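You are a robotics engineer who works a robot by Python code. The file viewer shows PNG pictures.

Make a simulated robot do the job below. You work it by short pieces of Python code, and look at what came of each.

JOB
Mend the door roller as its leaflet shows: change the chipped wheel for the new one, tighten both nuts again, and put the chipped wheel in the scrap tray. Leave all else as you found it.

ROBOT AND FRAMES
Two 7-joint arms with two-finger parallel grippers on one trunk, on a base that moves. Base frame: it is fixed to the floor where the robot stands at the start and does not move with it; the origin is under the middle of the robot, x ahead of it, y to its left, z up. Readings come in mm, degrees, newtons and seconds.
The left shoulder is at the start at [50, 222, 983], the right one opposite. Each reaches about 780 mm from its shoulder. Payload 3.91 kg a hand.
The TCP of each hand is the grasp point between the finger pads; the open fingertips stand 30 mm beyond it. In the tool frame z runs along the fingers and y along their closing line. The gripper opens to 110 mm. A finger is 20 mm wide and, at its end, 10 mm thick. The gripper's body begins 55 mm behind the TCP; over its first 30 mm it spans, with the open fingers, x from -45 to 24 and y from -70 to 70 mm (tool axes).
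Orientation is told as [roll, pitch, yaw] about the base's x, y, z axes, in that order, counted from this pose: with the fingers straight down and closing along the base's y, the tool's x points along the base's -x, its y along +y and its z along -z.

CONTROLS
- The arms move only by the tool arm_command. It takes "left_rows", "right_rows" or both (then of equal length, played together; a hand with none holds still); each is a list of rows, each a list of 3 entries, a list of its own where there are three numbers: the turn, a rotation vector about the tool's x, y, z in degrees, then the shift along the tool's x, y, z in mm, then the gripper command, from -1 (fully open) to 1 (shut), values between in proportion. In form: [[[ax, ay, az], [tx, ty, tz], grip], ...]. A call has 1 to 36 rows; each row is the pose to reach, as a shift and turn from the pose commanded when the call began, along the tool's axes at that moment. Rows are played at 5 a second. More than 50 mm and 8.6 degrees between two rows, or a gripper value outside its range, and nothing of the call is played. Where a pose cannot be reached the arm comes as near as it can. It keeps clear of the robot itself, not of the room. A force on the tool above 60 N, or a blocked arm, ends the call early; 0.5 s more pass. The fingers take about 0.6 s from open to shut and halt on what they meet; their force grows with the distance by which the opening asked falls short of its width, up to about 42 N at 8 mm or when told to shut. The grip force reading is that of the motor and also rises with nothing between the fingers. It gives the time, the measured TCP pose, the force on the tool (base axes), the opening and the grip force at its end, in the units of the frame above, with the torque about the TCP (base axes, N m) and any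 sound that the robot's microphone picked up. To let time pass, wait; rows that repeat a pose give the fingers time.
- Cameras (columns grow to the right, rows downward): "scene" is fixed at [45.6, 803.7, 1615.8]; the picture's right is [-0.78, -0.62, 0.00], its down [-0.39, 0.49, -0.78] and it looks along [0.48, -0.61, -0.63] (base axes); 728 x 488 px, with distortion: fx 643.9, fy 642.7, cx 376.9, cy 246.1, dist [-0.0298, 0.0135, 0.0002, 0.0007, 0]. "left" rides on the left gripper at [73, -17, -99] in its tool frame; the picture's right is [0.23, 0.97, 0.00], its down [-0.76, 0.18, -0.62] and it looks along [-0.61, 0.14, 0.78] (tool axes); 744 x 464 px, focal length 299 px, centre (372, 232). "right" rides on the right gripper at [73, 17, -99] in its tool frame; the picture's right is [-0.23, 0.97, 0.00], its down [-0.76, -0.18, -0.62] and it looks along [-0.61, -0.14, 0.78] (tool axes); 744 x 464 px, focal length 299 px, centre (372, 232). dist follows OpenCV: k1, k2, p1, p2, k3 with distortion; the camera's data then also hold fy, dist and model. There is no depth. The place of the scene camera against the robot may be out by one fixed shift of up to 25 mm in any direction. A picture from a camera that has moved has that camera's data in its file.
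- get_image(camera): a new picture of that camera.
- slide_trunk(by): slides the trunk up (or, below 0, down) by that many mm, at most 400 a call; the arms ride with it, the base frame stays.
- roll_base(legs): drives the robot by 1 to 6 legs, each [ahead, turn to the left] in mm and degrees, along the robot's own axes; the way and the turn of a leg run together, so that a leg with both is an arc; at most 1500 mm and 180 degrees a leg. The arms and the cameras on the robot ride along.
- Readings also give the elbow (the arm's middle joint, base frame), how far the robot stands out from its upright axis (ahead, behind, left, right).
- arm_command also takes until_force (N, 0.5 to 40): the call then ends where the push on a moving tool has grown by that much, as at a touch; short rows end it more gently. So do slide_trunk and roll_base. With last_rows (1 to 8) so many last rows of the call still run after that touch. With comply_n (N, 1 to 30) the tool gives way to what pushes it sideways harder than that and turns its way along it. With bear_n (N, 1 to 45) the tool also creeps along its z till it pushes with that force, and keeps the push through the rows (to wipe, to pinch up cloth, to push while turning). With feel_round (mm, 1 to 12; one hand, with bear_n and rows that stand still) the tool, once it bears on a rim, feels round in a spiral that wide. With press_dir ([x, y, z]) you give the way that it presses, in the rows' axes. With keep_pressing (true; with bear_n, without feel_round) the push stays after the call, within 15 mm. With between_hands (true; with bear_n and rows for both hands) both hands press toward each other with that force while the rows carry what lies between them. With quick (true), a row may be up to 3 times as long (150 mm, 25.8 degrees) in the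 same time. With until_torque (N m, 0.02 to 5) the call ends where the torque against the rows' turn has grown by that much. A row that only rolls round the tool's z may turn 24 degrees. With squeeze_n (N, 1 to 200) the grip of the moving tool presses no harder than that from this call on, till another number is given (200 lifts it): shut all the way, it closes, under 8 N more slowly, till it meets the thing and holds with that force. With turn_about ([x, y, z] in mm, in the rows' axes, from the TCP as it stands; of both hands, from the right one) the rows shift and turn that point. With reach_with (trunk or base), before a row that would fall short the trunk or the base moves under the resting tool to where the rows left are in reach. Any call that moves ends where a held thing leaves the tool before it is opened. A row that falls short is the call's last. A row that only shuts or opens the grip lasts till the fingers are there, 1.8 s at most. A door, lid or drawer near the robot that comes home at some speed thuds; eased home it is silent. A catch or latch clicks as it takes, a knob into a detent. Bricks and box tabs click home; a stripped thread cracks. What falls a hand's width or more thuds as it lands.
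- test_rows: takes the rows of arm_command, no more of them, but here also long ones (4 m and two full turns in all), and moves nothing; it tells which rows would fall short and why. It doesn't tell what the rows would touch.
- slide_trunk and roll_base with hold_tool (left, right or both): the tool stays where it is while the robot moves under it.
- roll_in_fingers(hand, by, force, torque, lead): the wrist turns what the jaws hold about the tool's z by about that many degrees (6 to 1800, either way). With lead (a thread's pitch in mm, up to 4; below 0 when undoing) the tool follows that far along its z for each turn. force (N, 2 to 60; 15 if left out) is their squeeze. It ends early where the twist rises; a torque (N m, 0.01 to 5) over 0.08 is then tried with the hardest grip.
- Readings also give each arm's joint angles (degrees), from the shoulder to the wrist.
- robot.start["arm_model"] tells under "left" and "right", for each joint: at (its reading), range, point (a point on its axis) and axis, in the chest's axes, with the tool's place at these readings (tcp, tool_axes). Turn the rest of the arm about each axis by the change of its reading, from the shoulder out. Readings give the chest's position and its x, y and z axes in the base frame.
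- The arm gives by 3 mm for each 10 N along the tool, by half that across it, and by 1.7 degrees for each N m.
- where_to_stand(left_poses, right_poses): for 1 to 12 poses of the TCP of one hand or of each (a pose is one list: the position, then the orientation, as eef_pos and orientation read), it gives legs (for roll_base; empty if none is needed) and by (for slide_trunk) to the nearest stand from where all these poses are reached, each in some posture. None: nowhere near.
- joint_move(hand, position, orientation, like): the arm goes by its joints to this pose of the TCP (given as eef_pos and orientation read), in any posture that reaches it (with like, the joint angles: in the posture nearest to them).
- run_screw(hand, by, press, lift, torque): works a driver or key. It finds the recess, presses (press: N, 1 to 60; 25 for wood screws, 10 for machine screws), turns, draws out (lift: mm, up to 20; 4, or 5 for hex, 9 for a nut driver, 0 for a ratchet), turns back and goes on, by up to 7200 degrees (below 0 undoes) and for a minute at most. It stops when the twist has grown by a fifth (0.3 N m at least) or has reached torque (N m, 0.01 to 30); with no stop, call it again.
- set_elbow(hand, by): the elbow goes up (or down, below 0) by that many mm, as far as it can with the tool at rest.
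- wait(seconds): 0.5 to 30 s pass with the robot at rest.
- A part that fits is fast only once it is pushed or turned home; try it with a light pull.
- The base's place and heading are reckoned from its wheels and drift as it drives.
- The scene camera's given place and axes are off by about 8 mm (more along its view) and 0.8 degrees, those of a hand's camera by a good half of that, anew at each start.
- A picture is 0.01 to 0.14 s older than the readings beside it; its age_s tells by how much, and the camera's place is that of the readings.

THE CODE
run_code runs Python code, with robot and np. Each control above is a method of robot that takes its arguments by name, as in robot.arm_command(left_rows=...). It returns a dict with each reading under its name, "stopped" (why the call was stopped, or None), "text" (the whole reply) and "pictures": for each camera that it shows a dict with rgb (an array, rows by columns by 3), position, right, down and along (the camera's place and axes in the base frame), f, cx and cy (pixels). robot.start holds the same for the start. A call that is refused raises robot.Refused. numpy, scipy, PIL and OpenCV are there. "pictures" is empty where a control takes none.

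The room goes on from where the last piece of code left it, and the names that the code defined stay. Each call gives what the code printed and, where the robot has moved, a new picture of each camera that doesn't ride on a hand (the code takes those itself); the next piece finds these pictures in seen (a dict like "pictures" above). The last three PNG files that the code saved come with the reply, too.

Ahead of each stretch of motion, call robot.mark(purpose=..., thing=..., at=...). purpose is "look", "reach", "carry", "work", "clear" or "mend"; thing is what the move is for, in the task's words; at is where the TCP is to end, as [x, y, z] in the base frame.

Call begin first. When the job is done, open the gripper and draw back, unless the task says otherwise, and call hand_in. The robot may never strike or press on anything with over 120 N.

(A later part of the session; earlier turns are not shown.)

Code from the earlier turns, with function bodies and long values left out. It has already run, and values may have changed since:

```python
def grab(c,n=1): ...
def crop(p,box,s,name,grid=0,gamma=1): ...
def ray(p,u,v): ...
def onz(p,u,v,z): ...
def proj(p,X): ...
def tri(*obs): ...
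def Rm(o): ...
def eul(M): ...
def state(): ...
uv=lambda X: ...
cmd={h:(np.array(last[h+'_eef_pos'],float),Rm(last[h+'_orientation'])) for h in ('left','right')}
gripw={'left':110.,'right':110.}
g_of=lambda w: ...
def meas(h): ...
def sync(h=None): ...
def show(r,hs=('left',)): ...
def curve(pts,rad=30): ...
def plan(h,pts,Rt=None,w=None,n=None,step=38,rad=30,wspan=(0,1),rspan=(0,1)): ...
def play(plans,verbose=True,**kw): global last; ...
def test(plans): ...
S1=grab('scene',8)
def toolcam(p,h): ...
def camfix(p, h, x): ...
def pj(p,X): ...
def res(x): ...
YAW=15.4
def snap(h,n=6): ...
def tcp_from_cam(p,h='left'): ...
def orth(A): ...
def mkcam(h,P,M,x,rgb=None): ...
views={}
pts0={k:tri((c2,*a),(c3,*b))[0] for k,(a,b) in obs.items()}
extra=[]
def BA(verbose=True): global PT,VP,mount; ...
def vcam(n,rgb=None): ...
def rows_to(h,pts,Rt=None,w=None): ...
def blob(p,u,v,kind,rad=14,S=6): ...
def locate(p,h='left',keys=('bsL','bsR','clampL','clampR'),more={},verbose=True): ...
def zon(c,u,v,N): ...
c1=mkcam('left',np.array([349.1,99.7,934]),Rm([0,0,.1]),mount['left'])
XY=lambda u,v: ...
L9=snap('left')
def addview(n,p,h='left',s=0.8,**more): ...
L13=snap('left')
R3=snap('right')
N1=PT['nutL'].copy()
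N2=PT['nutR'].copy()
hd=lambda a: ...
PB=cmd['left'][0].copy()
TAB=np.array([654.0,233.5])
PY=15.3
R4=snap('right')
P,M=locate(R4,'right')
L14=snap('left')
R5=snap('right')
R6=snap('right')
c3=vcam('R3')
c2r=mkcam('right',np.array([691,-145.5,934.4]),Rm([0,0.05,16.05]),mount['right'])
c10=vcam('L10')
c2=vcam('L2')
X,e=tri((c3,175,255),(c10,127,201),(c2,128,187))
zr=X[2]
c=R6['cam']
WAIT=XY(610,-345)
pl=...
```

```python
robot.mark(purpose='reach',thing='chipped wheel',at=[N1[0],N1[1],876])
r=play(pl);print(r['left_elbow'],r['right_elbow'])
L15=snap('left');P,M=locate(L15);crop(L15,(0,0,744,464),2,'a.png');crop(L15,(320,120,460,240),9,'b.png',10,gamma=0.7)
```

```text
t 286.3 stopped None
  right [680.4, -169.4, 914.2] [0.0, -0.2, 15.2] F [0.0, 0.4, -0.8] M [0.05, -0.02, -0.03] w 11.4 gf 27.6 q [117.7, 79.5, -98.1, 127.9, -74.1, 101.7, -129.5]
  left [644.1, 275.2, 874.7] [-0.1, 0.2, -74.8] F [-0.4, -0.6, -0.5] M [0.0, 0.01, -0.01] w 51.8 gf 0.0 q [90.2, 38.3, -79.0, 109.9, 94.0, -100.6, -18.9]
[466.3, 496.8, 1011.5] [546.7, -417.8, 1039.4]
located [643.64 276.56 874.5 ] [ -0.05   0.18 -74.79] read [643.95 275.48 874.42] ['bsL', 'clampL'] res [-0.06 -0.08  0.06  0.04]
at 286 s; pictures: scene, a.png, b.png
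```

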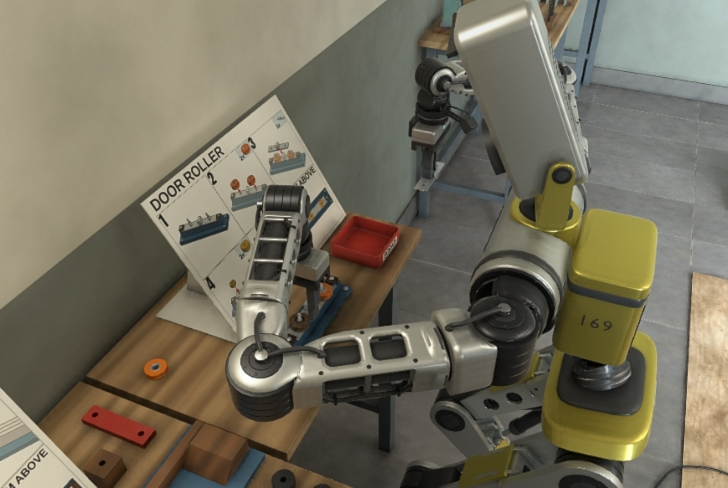

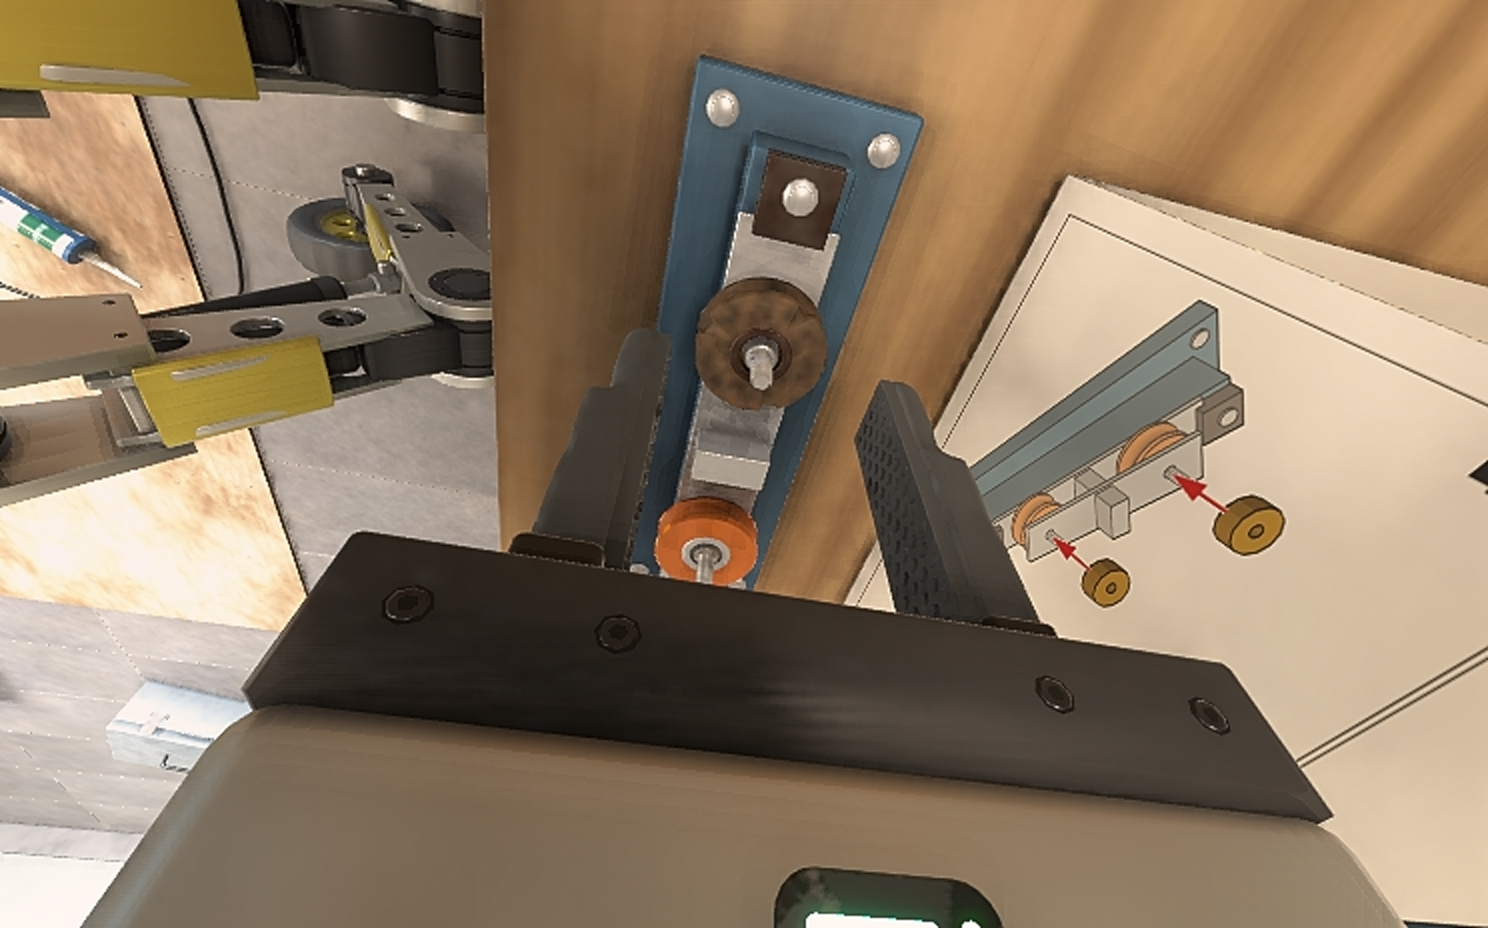

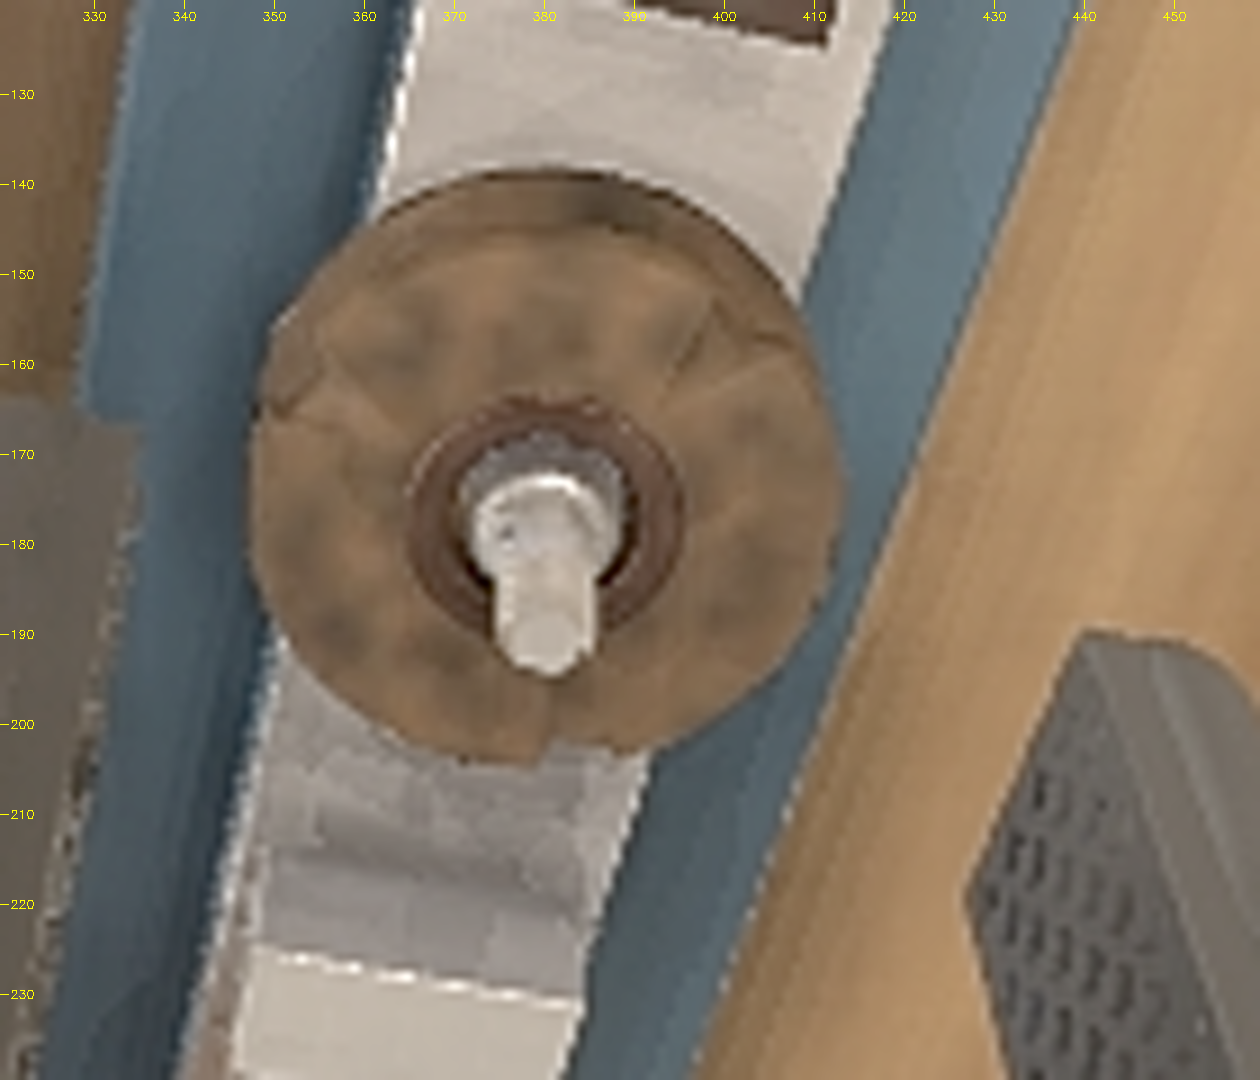

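```python
bl2=blob(L15,441.6,75,'dome',rad=14)[0]
addview('L15',L15,stud1=(380.1,190.3));views['L10']['obs']['stud1']=(535,231.3);addview('R5',R5,'right',stud1=(473.2,176.8));pts0['stud1']=np.r_[N1[:2],836.3]
extra.append(lambda pt,vp:(pt['stud1']-pt['nutL'])[:2]/0.15)
BA(False);N1=PT['nutL'].copy();N2=PT['nutR'].copy();print(N1,N2,PT['stud1'],VP['L15'][0],mount)
c=vcam('L15')
hub=zon(c,380,177,N1);print('hub',hub)
z=hub[2];D=lambda a,b,z:np.linalg.norm(onz(c,*a,z)-onz(c,*b,z))
print('dia',D((347,176),(413.3,174),z),'bore',D((369.8,177),(390.3,177),z),'post',D((371.5,178),(388.6,178),z+2),'stud',D((374.5,186),(386,186),832))
for z in (818,820,822,824): print(z,[np.linalg.norm(onz(c,u,v,z)[:2]-N1[:2]).round(1) for u,v in [(380,144.8),(375,204.7),(347,176),(413.3,174)]])
for z in (808,810,812,814): print('bottom',z,np.linalg.norm(onz(c,380,138.2,z)[:2]-N1[:2]))
```

```text
[643.06 273.75 839.2 ] [665.2  193.38 839.19] [643.03 273.73 836.41] [643.71 276.25 874.48] {'left': array([ 2.76, -6.22, -0.49,  0.15, -0.05,  0.04]), 'right': array([ 0.58, -4.88, -1.77,  0.66,  0.35, -0.28])}
hub [643.18 273.82 821.54]
dia 37.55584265160535 bore 11.665262043084269 post 9.62558089695567 stud 6.2259780306583075
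818 [np.float64(17.6), np.float64(21.2), np.float64(19.0), np.float64(19.5)]
820 [np.float64(18.4), np.float64(19.9), np.float64(18.8), np.float64(19.2)]
822 [np.float64(19.2), np.float64(18.6), np.float64(18.6), np.float64(19.0)]
824 [np.float64(20.0), np.float64(17.3), np.float64(18.5), np.float64(18.8)]
bottom 808 17.390074015157683
bottom 810 18.15342205524893
bottom 812 18.91691698110751
bottom 814 19.680541697702584
at 286 s; pictures: none, as the robot has not moved
```

```python
cmd['left']=(VP['L15'][0].copy(),VP['L15'][1].copy());YW=YAW-90
robot.mark(purpose='reach',thing='chipped wheel',at=[*N1[:2],842.7])
pl=plan('left',[[*N1[:2],862],[*N1[:2],842.7]],[0,0,YW],w=48,n=5,rad=5)
pl[0].append([pl[0][-1][0],pl[0][-1][1],g_of(44)]);pl[0].append([pl[0][-1][0],pl[0][-1][1],1.0]);pl=(pl[0],(pl[1][0],pl[1][1],0))
r=play({'left':pl},squeeze_n=20)
L16=snap('left');PW,MW=locate(L16);crop(L16,(320,130,460,250),9,'a.png',10,gamma=0.7)
if 34<r['left_gripper_width']<40 and np.linalg.norm(r['left_contact_force'])<8:
    robot.mark(purpose='carry',thing='chipped wheel',at=[*N1[:2],875])
    r=play({'left':rows_to('left',[[*N1[:2],z] for z in (845,849,854,859,864,869,874)],w=0)},until_force=10)
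    L17=snap('left');locate(L17);crop(L17,(320,130,460,250),9,'b.png',10,gamma=0.7)
```

```text
t 288.8 stopped None
  left [644.1, 274.0, 842.6] [0.0, -0.2, -74.5] F [-0.6, -0.1, 0.4] M [0.02, -0.02, -0.01] w 37.0 gf 20.2 q [86.6, 38.8, -80.8, 111.1, 90.1, -97.3, -18.4]
located [643.12 274.58 842.81] [  0.02  -0.28 -74.45] read [643.61 273.99 842.84] ['bsL', 'clampL'] res [-0.02 -0.04  0.01  0.01]
t 290.6 stopped None
  left [641.3, 273.2, 875.3] [0.0, -0.3, -74.2] F [0.5, 0.9, -0.7] M [-0.01, -0.01, 0.0] w 37.2 gf 20.4 q [89.7, 38.2, -78.2, 110.3, 93.9, -100.7, -18.0]
located [642.75 274.37 874.99] [  0.01  -0.31 -74.31] read [641.83 272.96 874.97] ['bsL', 'clampL'] res [ 0.06 -0.05  0.01  0.03]
at 291 s; pictures: scene, a.png, b.png
```

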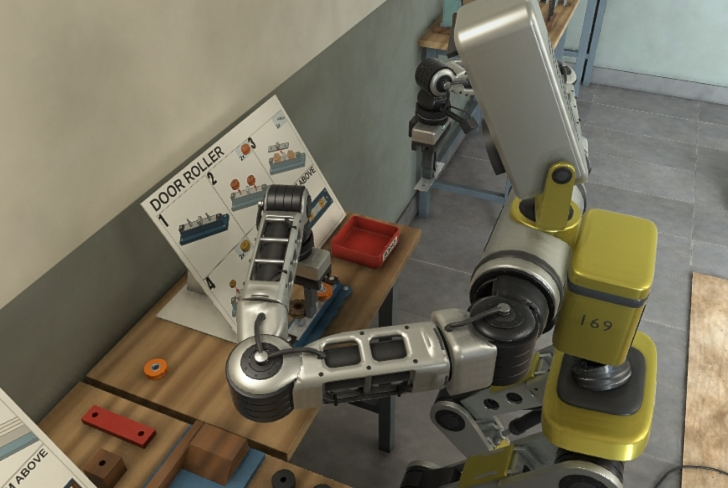

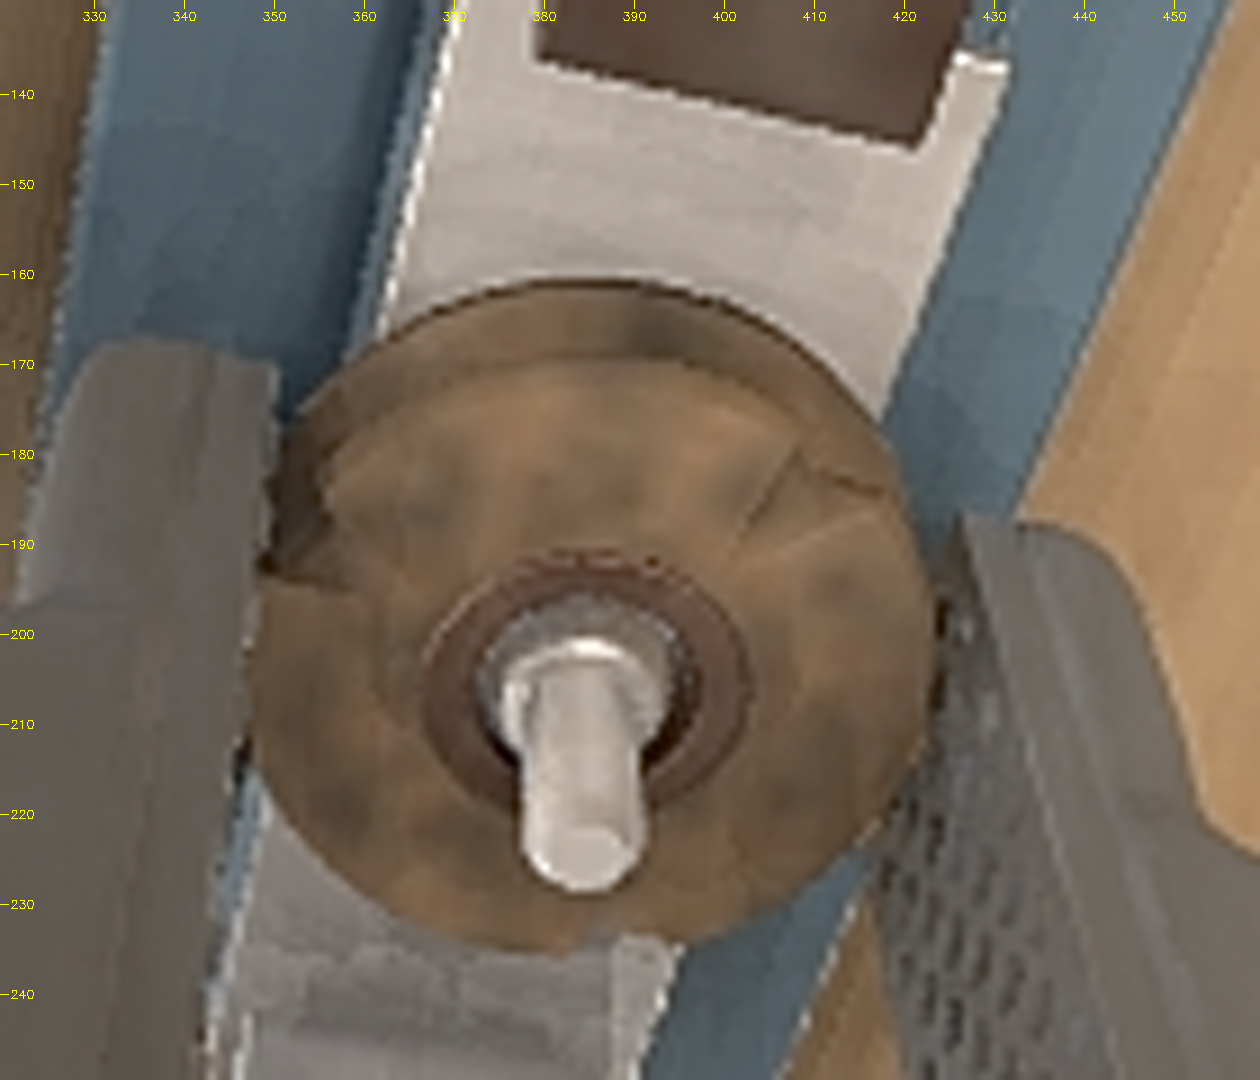

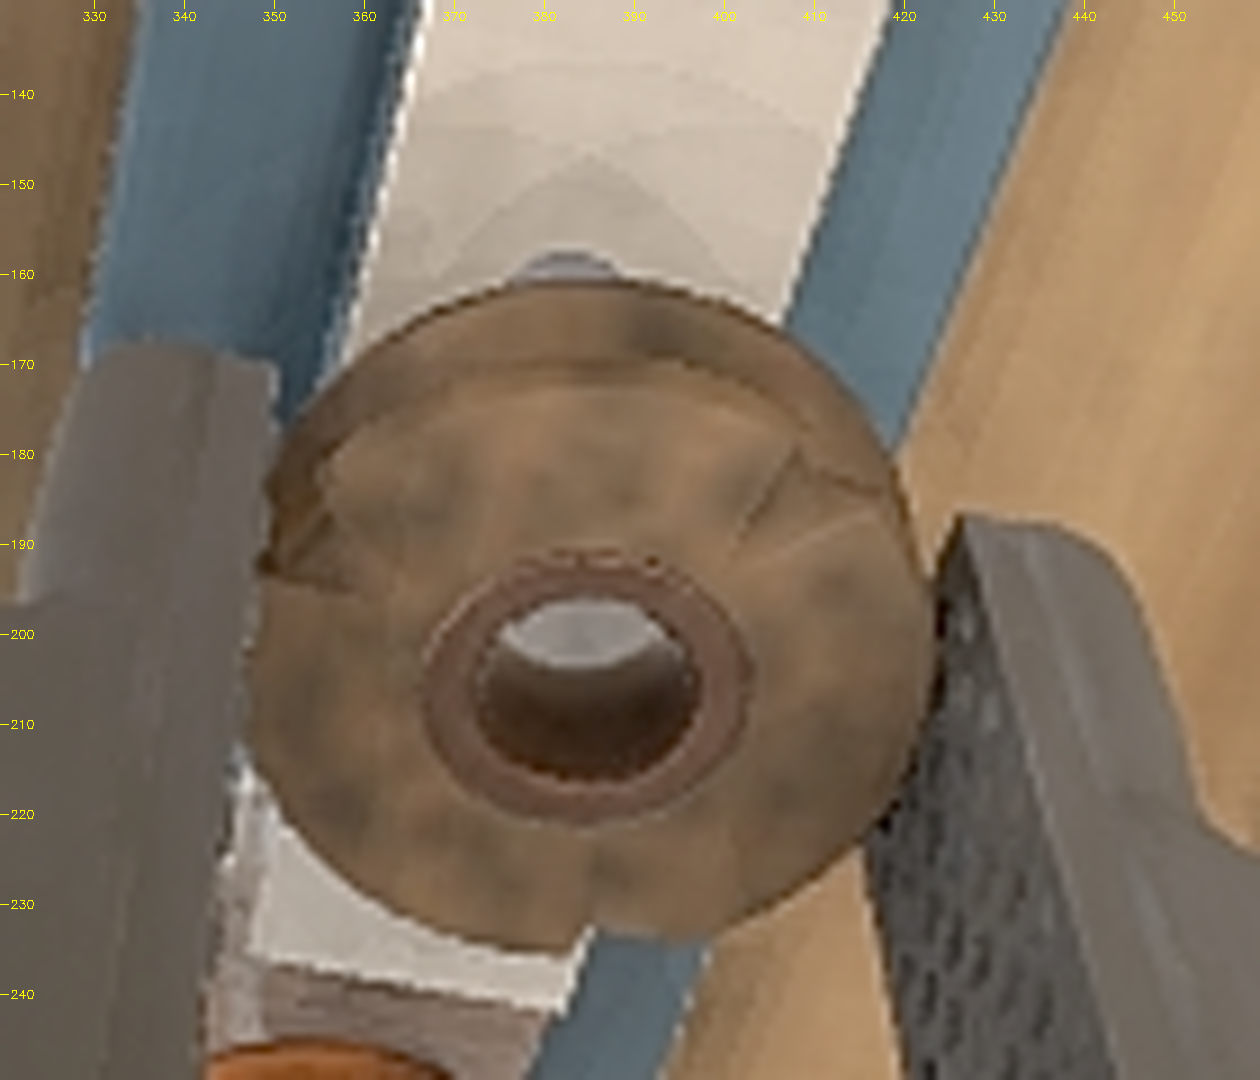

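```python
cmd['left']=L17['vp'];T=XY(686,-174);P=cmd['left'][0]
robot.mark(purpose='carry',thing='chipped wheel',at=[*T,814])
pl={'left':plan('left',[[P[0],P[1],895],[*T,895],[*T,821]],[0,0,YW],w=0,n=16,rad=35)};test(pl)
r=play(pl);print(r['left_elbow'])
if not r['stopped']:
    r=play({'left':rows_to('left',[[*T,z] for z in np.arange(819.3,804,-1.6)],w=0)},until_force=2)
L18=snap('left');crop(L18,(0,0,744,464),2,'a.png')
```

```text
every row is in reach
t 294.3 stopped None
  left [706.8, 16.1, 820.0] [-0.1, 0.0, -74.9] F [-0.2, 0.5, -1.0] M [-0.02, -0.01, 0.01] w 37.2 gf 20.5 q [88.1, -11.2, -87.4, 72.4, 87.5, -92.3, -7.5]
[577.5, 273.4, 998.0]
t 295.8 stopped stopped in row 5 (left hand): the force on the tool changed by as much as was asked; the commanded pose now lies on the row's line, as far along as the tool got
  left [706.5, 15.9, 814.8] [-0.1, 0.0, -74.9] F [-0.5, -0.1, 0.5] M [-0.02, -0.03, 0.03] w 37.2 gf 20.3 q [87.6, -11.2, -87.7, 72.4, 87.0, -91.9, -7.5]
at 296 s; pictures: scene, a.png
```

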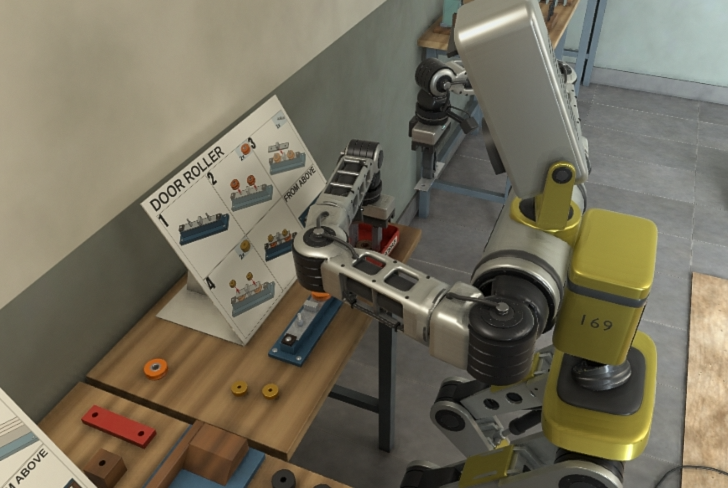

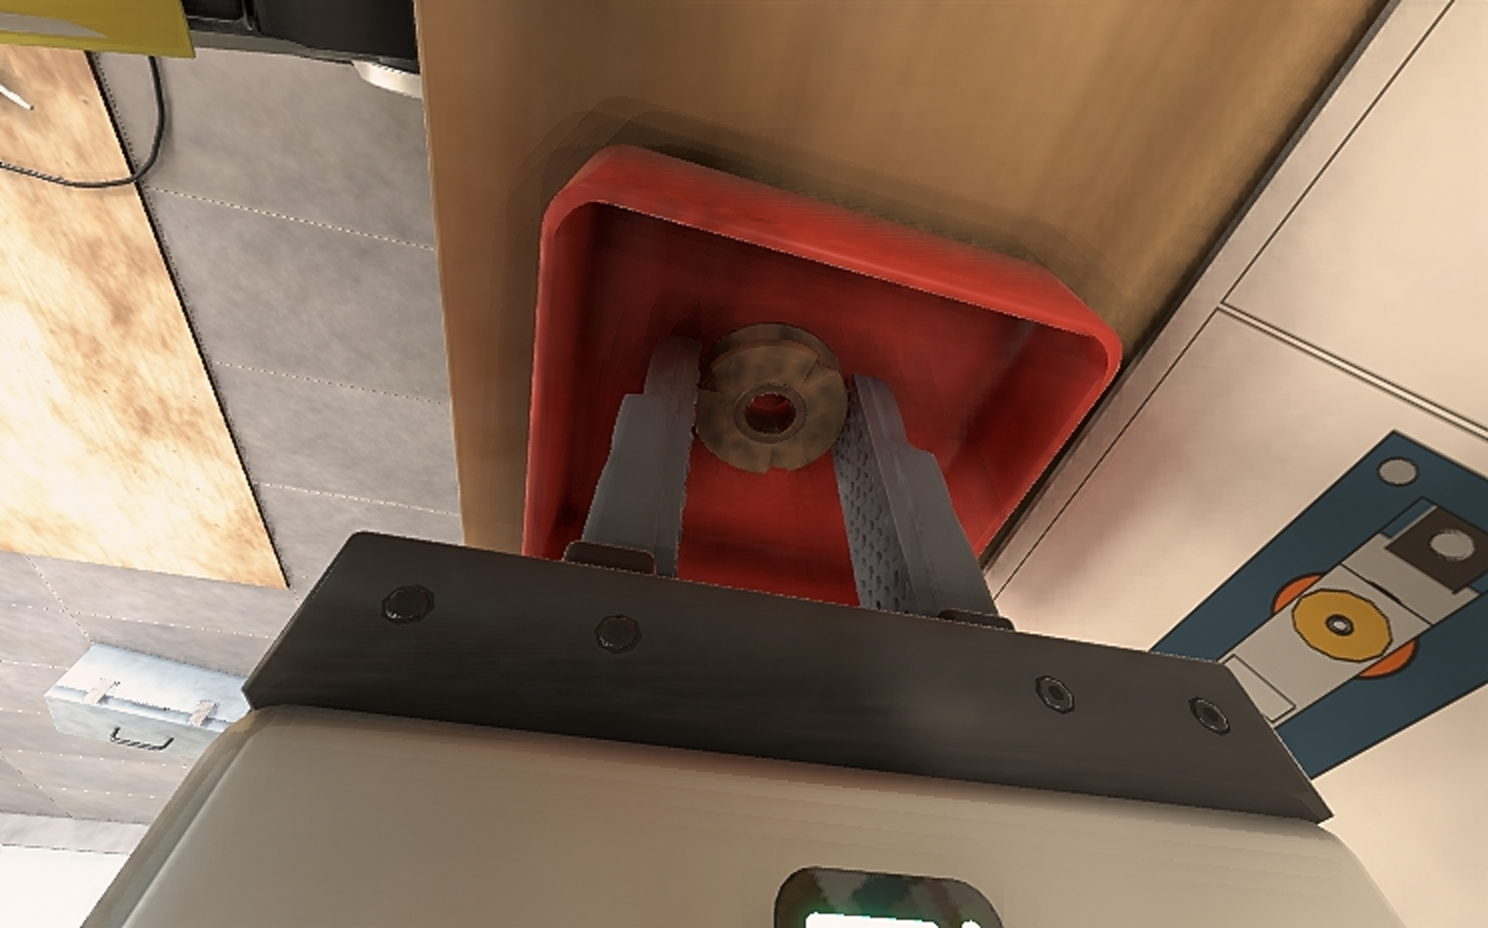

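```python
wall=uv(onz(c1,380,207,0));print('skirting',wall)
NW=onz(L14['cam'],362,289,789.5);print(NW,uv(NW))
P=(L18['pose'][0]+tcp_from_cam(L18)[0])/2;cmd['left']=(P,L18['pose'][1])
gripw['left']=48
pl={'left':plan('left',[[P[0],P[1],895],[*XY(715,255),895],[NW[0],NW[1],875],[NW[0],NW[1],838]],[0,0,YW],w=52,n=24,rad=60)}
tt=robot.test_rows(left_rows=pl['left'][0]+[[pl['left'][0][-1][0],list(np.array(pl['left'][0][-1][1])+[0,0,28]),0]])['text'];print(tt)
if wall[0]>975 and 'every row' in tt:
    robot.mark(purpose='clear',thing='chipped wheel',at=[P[0],P[1],870])
    r=play({'left':rows_to('left',[P],w=48)},verbose=False)
    robot.mark(purpose='reach',thing='new wheel',at=[NW[0],NW[1],838])
    r=play(pl);print(r['left_elbow'],r['chest position'])
    L19=snap('left');crop(L19,(0,0,744,464),2,'a.png');crop(L19,(320,120,460,240),9,'b.png',10)
```

```text
skirting [972.1    3.86   0.  ]
[780.67 481.58 789.5 ] [880.97 255.44 789.5 ]
every row is in reach
at 296 s; pictures: scene
```

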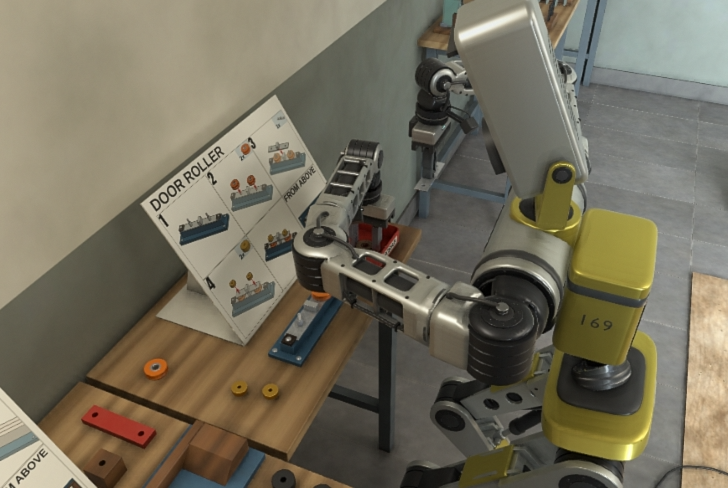

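```python
robot.mark(purpose='clear',thing='chipped wheel',at=[P[0],P[1],870])
r=play({'left':rows_to('left',[P],w=48)},verbose=False)
robot.mark(purpose='reach',thing='new wheel',at=[NW[0],NW[1],838])
r=play(pl);print(r['left_elbow'],r['chest position'])
L19=snap('left');crop(L19,(0,0,744,464),2,'a.png');crop(L19,(320,120,460,240),9,'b.png',10)
```

```text
t 301.4 stopped None
  left [777.3, 480.6, 839.6] [0.2, 0.2, -74.6] F [-0.6, -0.9, 1.1] M [-0.05, -0.05, -0.04] w 51.3 gf 0.1 q [87.9, 32.6, -80.0, 53.0, 83.0, -96.0, -70.9]
[489.1, 476.5, 1001.6] [292.6, 40.0, 1006.0]
at 301 s; pictures: scene, a.png, b.png
```

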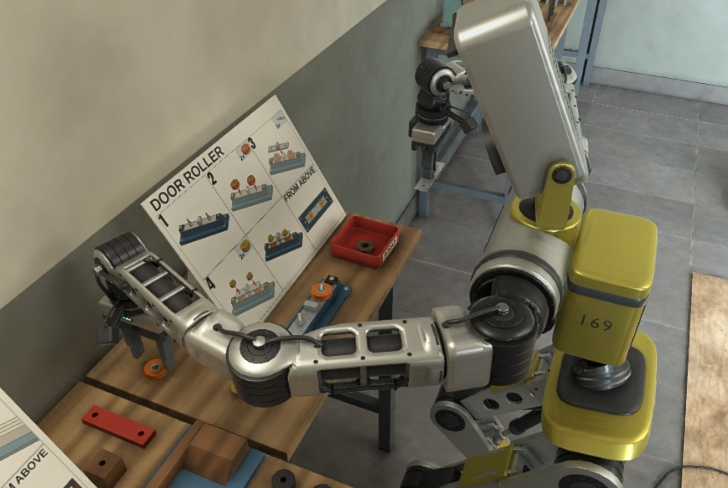

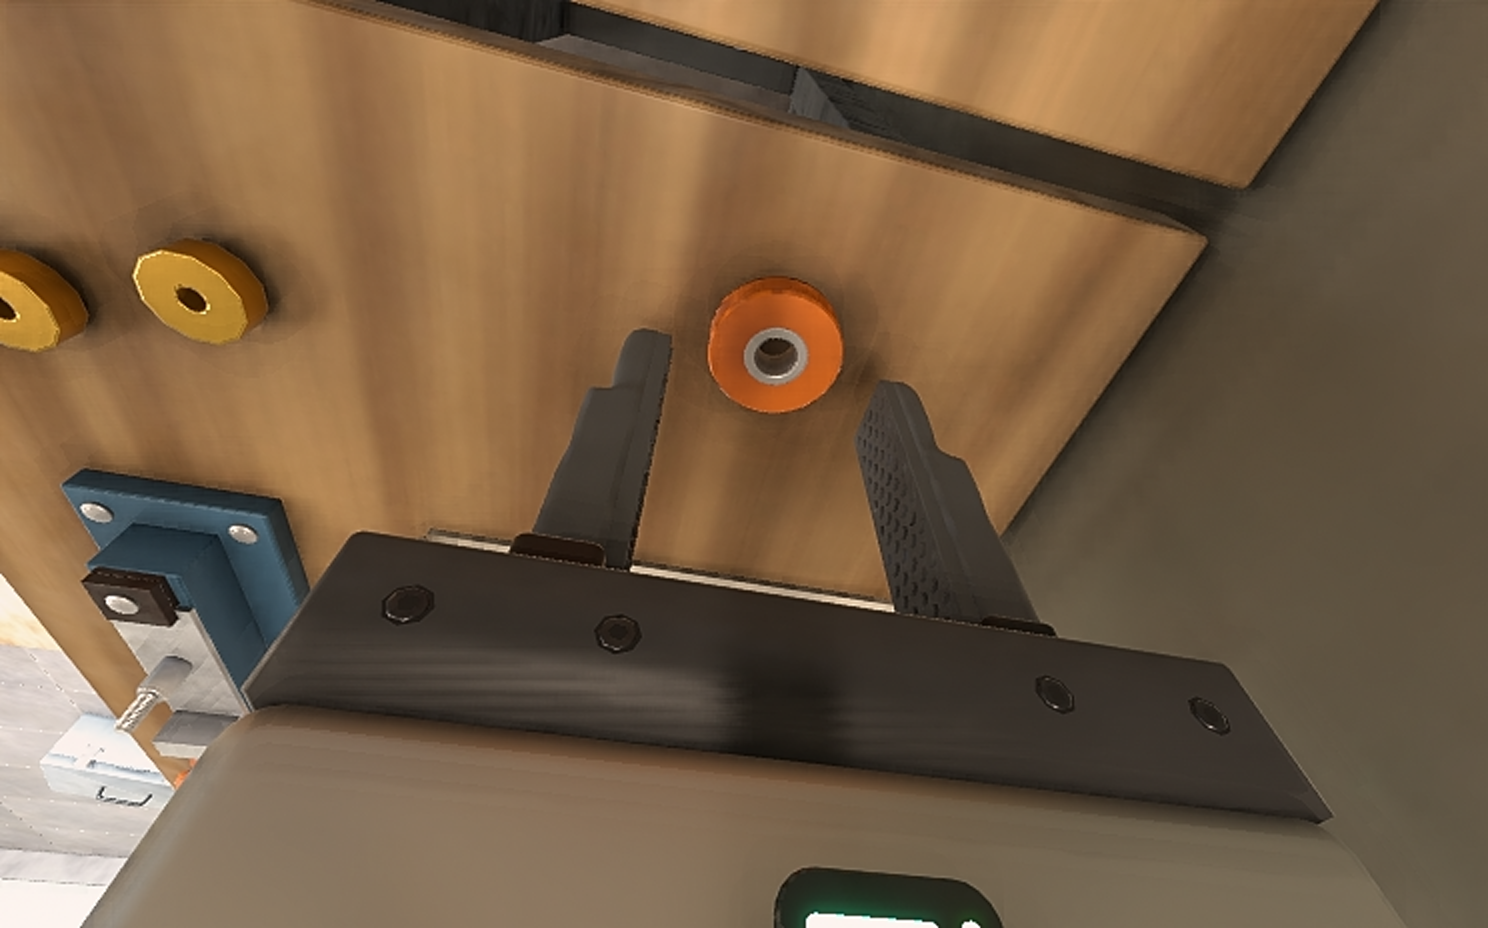

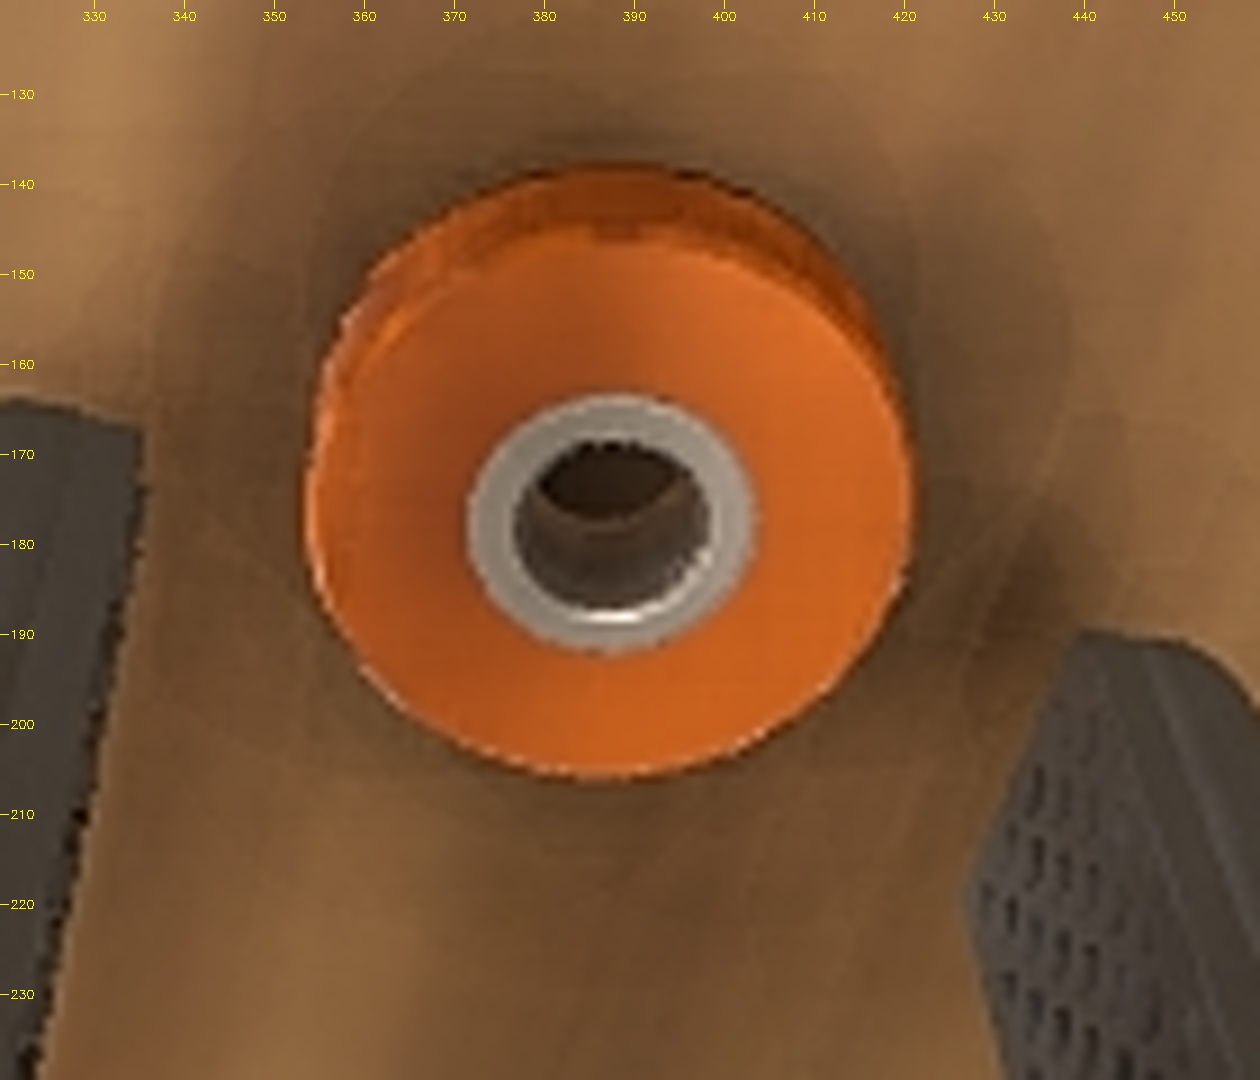

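```python
PT['nutA']=np.array([594.9,397.9,789.9]);PT['nutB']=onz(L14['cam'],383,144.3,789.9)
P,M=locate(L19,keys=('bsL',),more={'nutB':blob(L19,95.8,149.5,'hole',rad=15)[0],'clampL':(60.3,302)})
c=L19['cam'];X,e=tri((c,387.5,177.8),(L14['cam'],362,289));print(X,e)
NW=onz(c,387.5,177.8,789.6);print(NW,D((353.3,176),(421,174),789.6))
cmd['left']=(P,M)
robot.mark(purpose='reach',thing='new wheel',at=[*NW[:2],811])
pl=plan('left',[[*NW[:2],826],[*NW[:2],811]],[0,0,YW],w=48,n=5,rad=5)
pl[0].append([pl[0][-1][0],pl[0][-1][1],g_of(44)]);pl[0].append([pl[0][-1][0],pl[0][-1][1],1.0]);pl=(pl[0],(pl[1][0],pl[1][1],0))
r=play({'left':pl},squeeze_n=20)
L20=snap('left');crop(L20,(320,130,460,250),9,'a.png',10)
```

```text
located [779.27 482.04 839.97] [  0.16   0.07 -74.67] read [777.87 481.25 839.4 ] ['bsL', 'nutB', 'clampL'] res [-0.08  0.19  0.72 -0.16 -0.31  0.04]
[782.25 482.03 788.39] [0.4, 0.4]
[782.18 482.3  789.6 ] 37.68854665245166
t 304.0 stopped None
  left [782.5, 480.4, 810.3] [0.0, -0.1, -74.1] F [0.2, 0.1, 0.0] M [-0.04, -0.02, 0.02] w 36.1 gf 20.1 q [85.0, 31.4, -80.0, 50.9, 81.9, -93.0, -71.5]
at 304 s; pictures: scene, a.png
```

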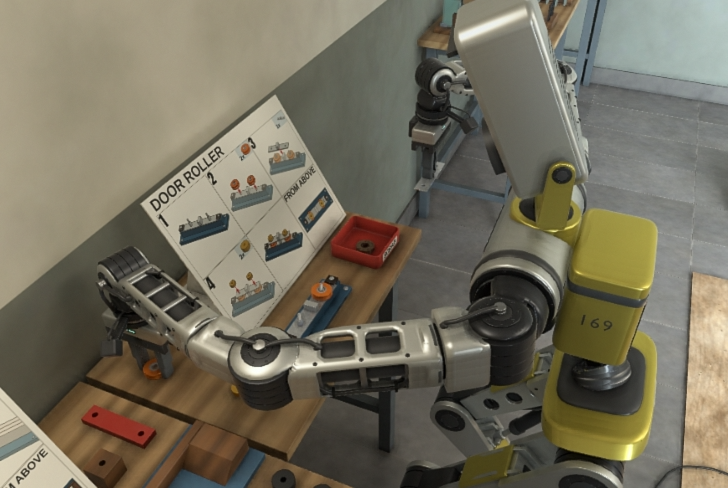

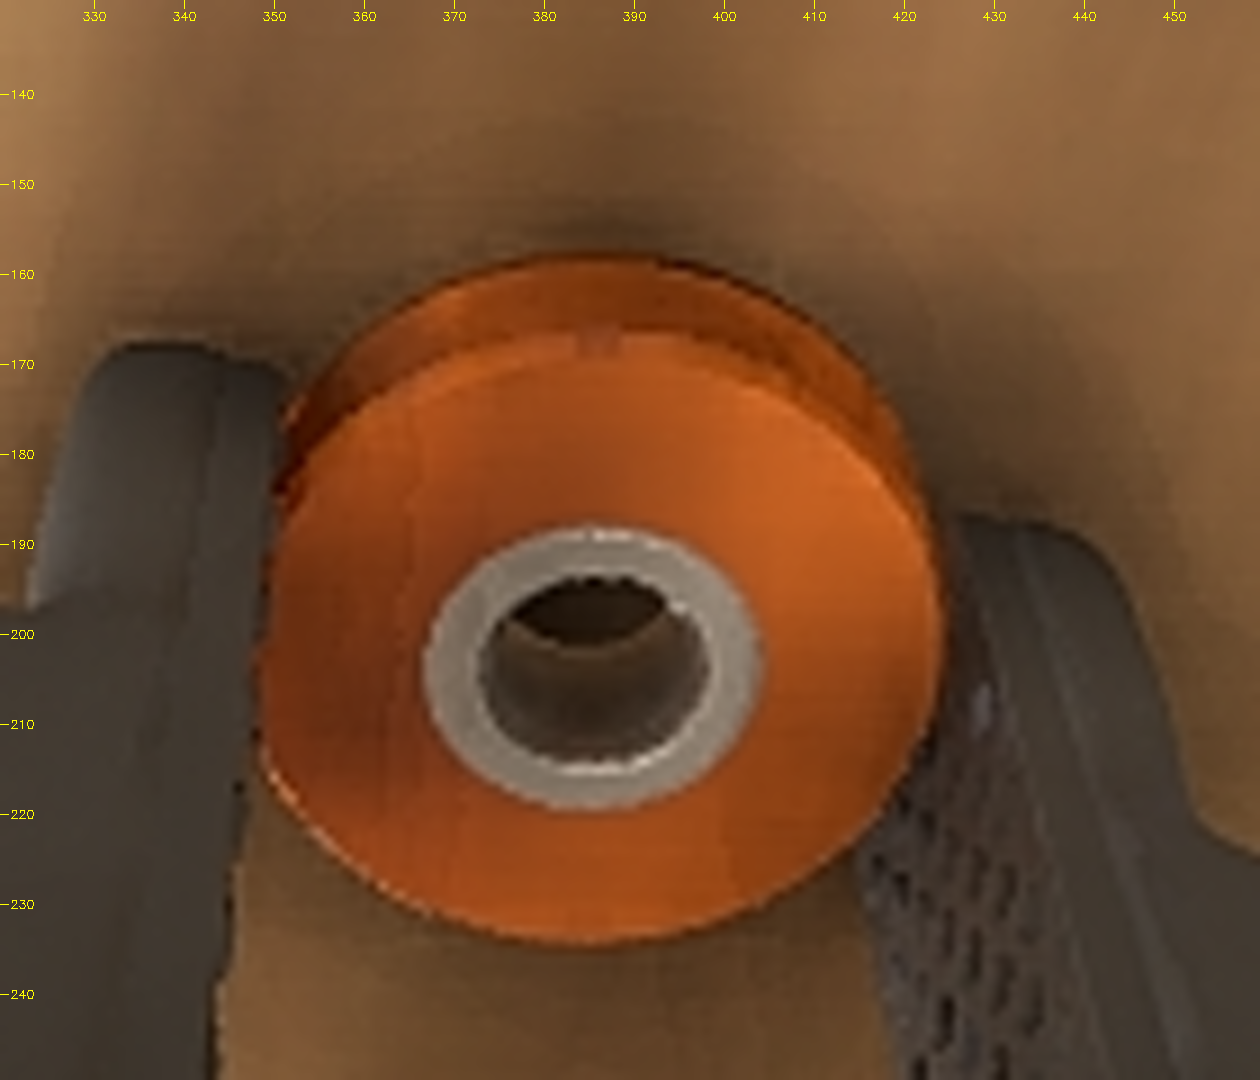

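```python
P=cmd['left'][0]
robot.mark(purpose='carry',thing='new wheel',at=[*N1[:2],873])
pl={'left':plan('left',[[P[0],P[1],885],[*XY(705,245),890],[N1[0],N1[1],890],[N1[0],N1[1],873]],[0,0,YW],w=0,n=18,rad=50)}
r=play(pl);print(r['left_elbow'])
L21=snap('left');P,M=locate(L21);crop(L21,(320,130,460,250),9,'a.png',10)
```

```text
t 307.9 stopped None
  left [644.1, 271.3, 872.0] [0.0, 0.1, -74.2] F [0.5, 0.6, -0.8] M [-0.02, -0.02, 0.0] w 36.1 gf 20.5 q [84.6, 36.5, -72.7, 109.6, 90.7, -104.8, -17.8]
[476.1, 491.2, 990.0]
located [645.18 272.32 872.58] [ -0.06   0.08 -74.2 ] read [644.44 271.42 872.36] ['bsL', 'clampL'] res [-0.04 -0.05  0.09  0.04]
at 308 s; pictures: scene, a.png
```

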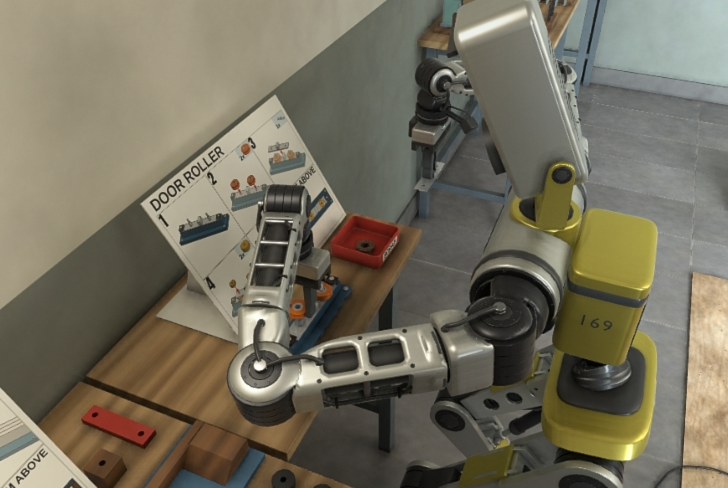

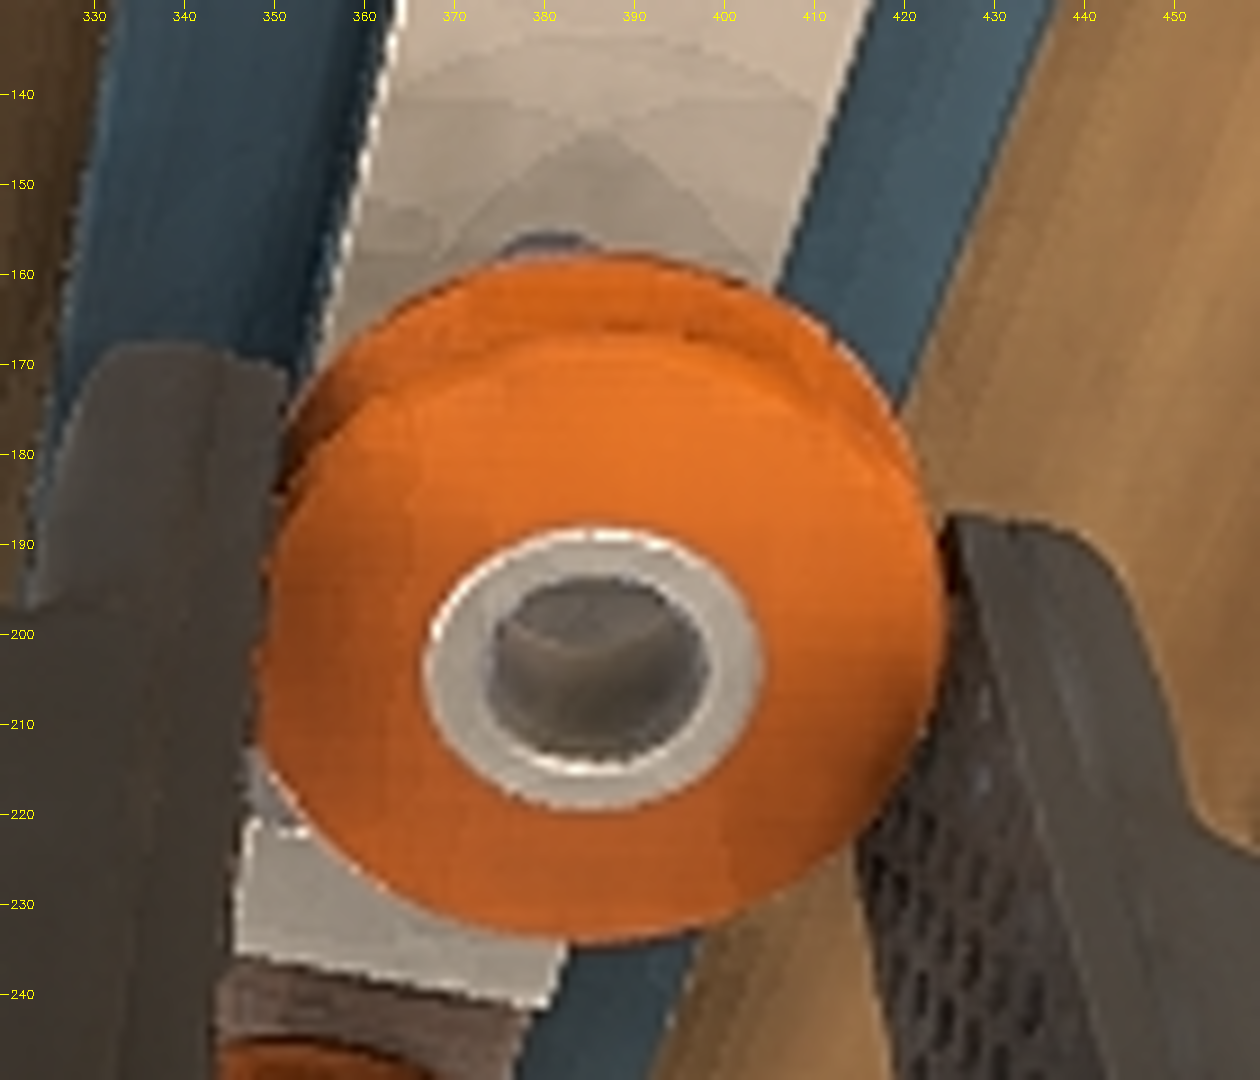

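```python
def intool(h,u,v,z): return onz(mkcam(h,np.zeros(3),np.eye(3),mount[h]),u,v,z)
hubT=intool('left',385.4,203.7,20.8);print(hubT,intool('left',384.8,206,21.3),MW.T@(N1-PW))
Mw=Rm([0,0,YW]);G=N1[:2]-(Mw@hubT)[:2];print(G)
cmd['left']=(P,M)
robot.mark(purpose='carry',thing='new wheel',at=[*G,843])
r=play({'left':rows_to('left',[[*G,z] for z in (871.5,870,867,864,861,858.5)],Mw,w=0)},until_force=3)
L22=snap('left');P,M=locate(L22);crop(L22,(340,160,430,240),14,'a.png',10);print('hub',P+M@hubT,N1)
```

```text
[ 0.88  0.14 20.8 ] [-0.78  0.3  21.3 ] [-0.77 -0.29  3.61]
[643.15 272.86]
t 309.6 stopped None
  left [642.1, 272.8, 859.1] [-0.1, 0.0, -74.7] F [0.5, 0.0, -0.5] M [0.02, -0.02, 0.03] w 36.1 gf 20.2 q [83.0, 37.2, -73.4, 110.6, 89.2, -103.6, -18.3]
located [642.43 273.37 861.46] [ -0.1   -0.09 -74.84] read [642.57 272.63 858.19] ['bsL', 'bsR', 'clampL'] res [ 0.46  0.21 -6.26  0.29 -0.07 -0.44]
hub [642.32 274.22 840.66] [643.06 273.75 839.2 ]
at 310 s; pictures: scene, a.png
```

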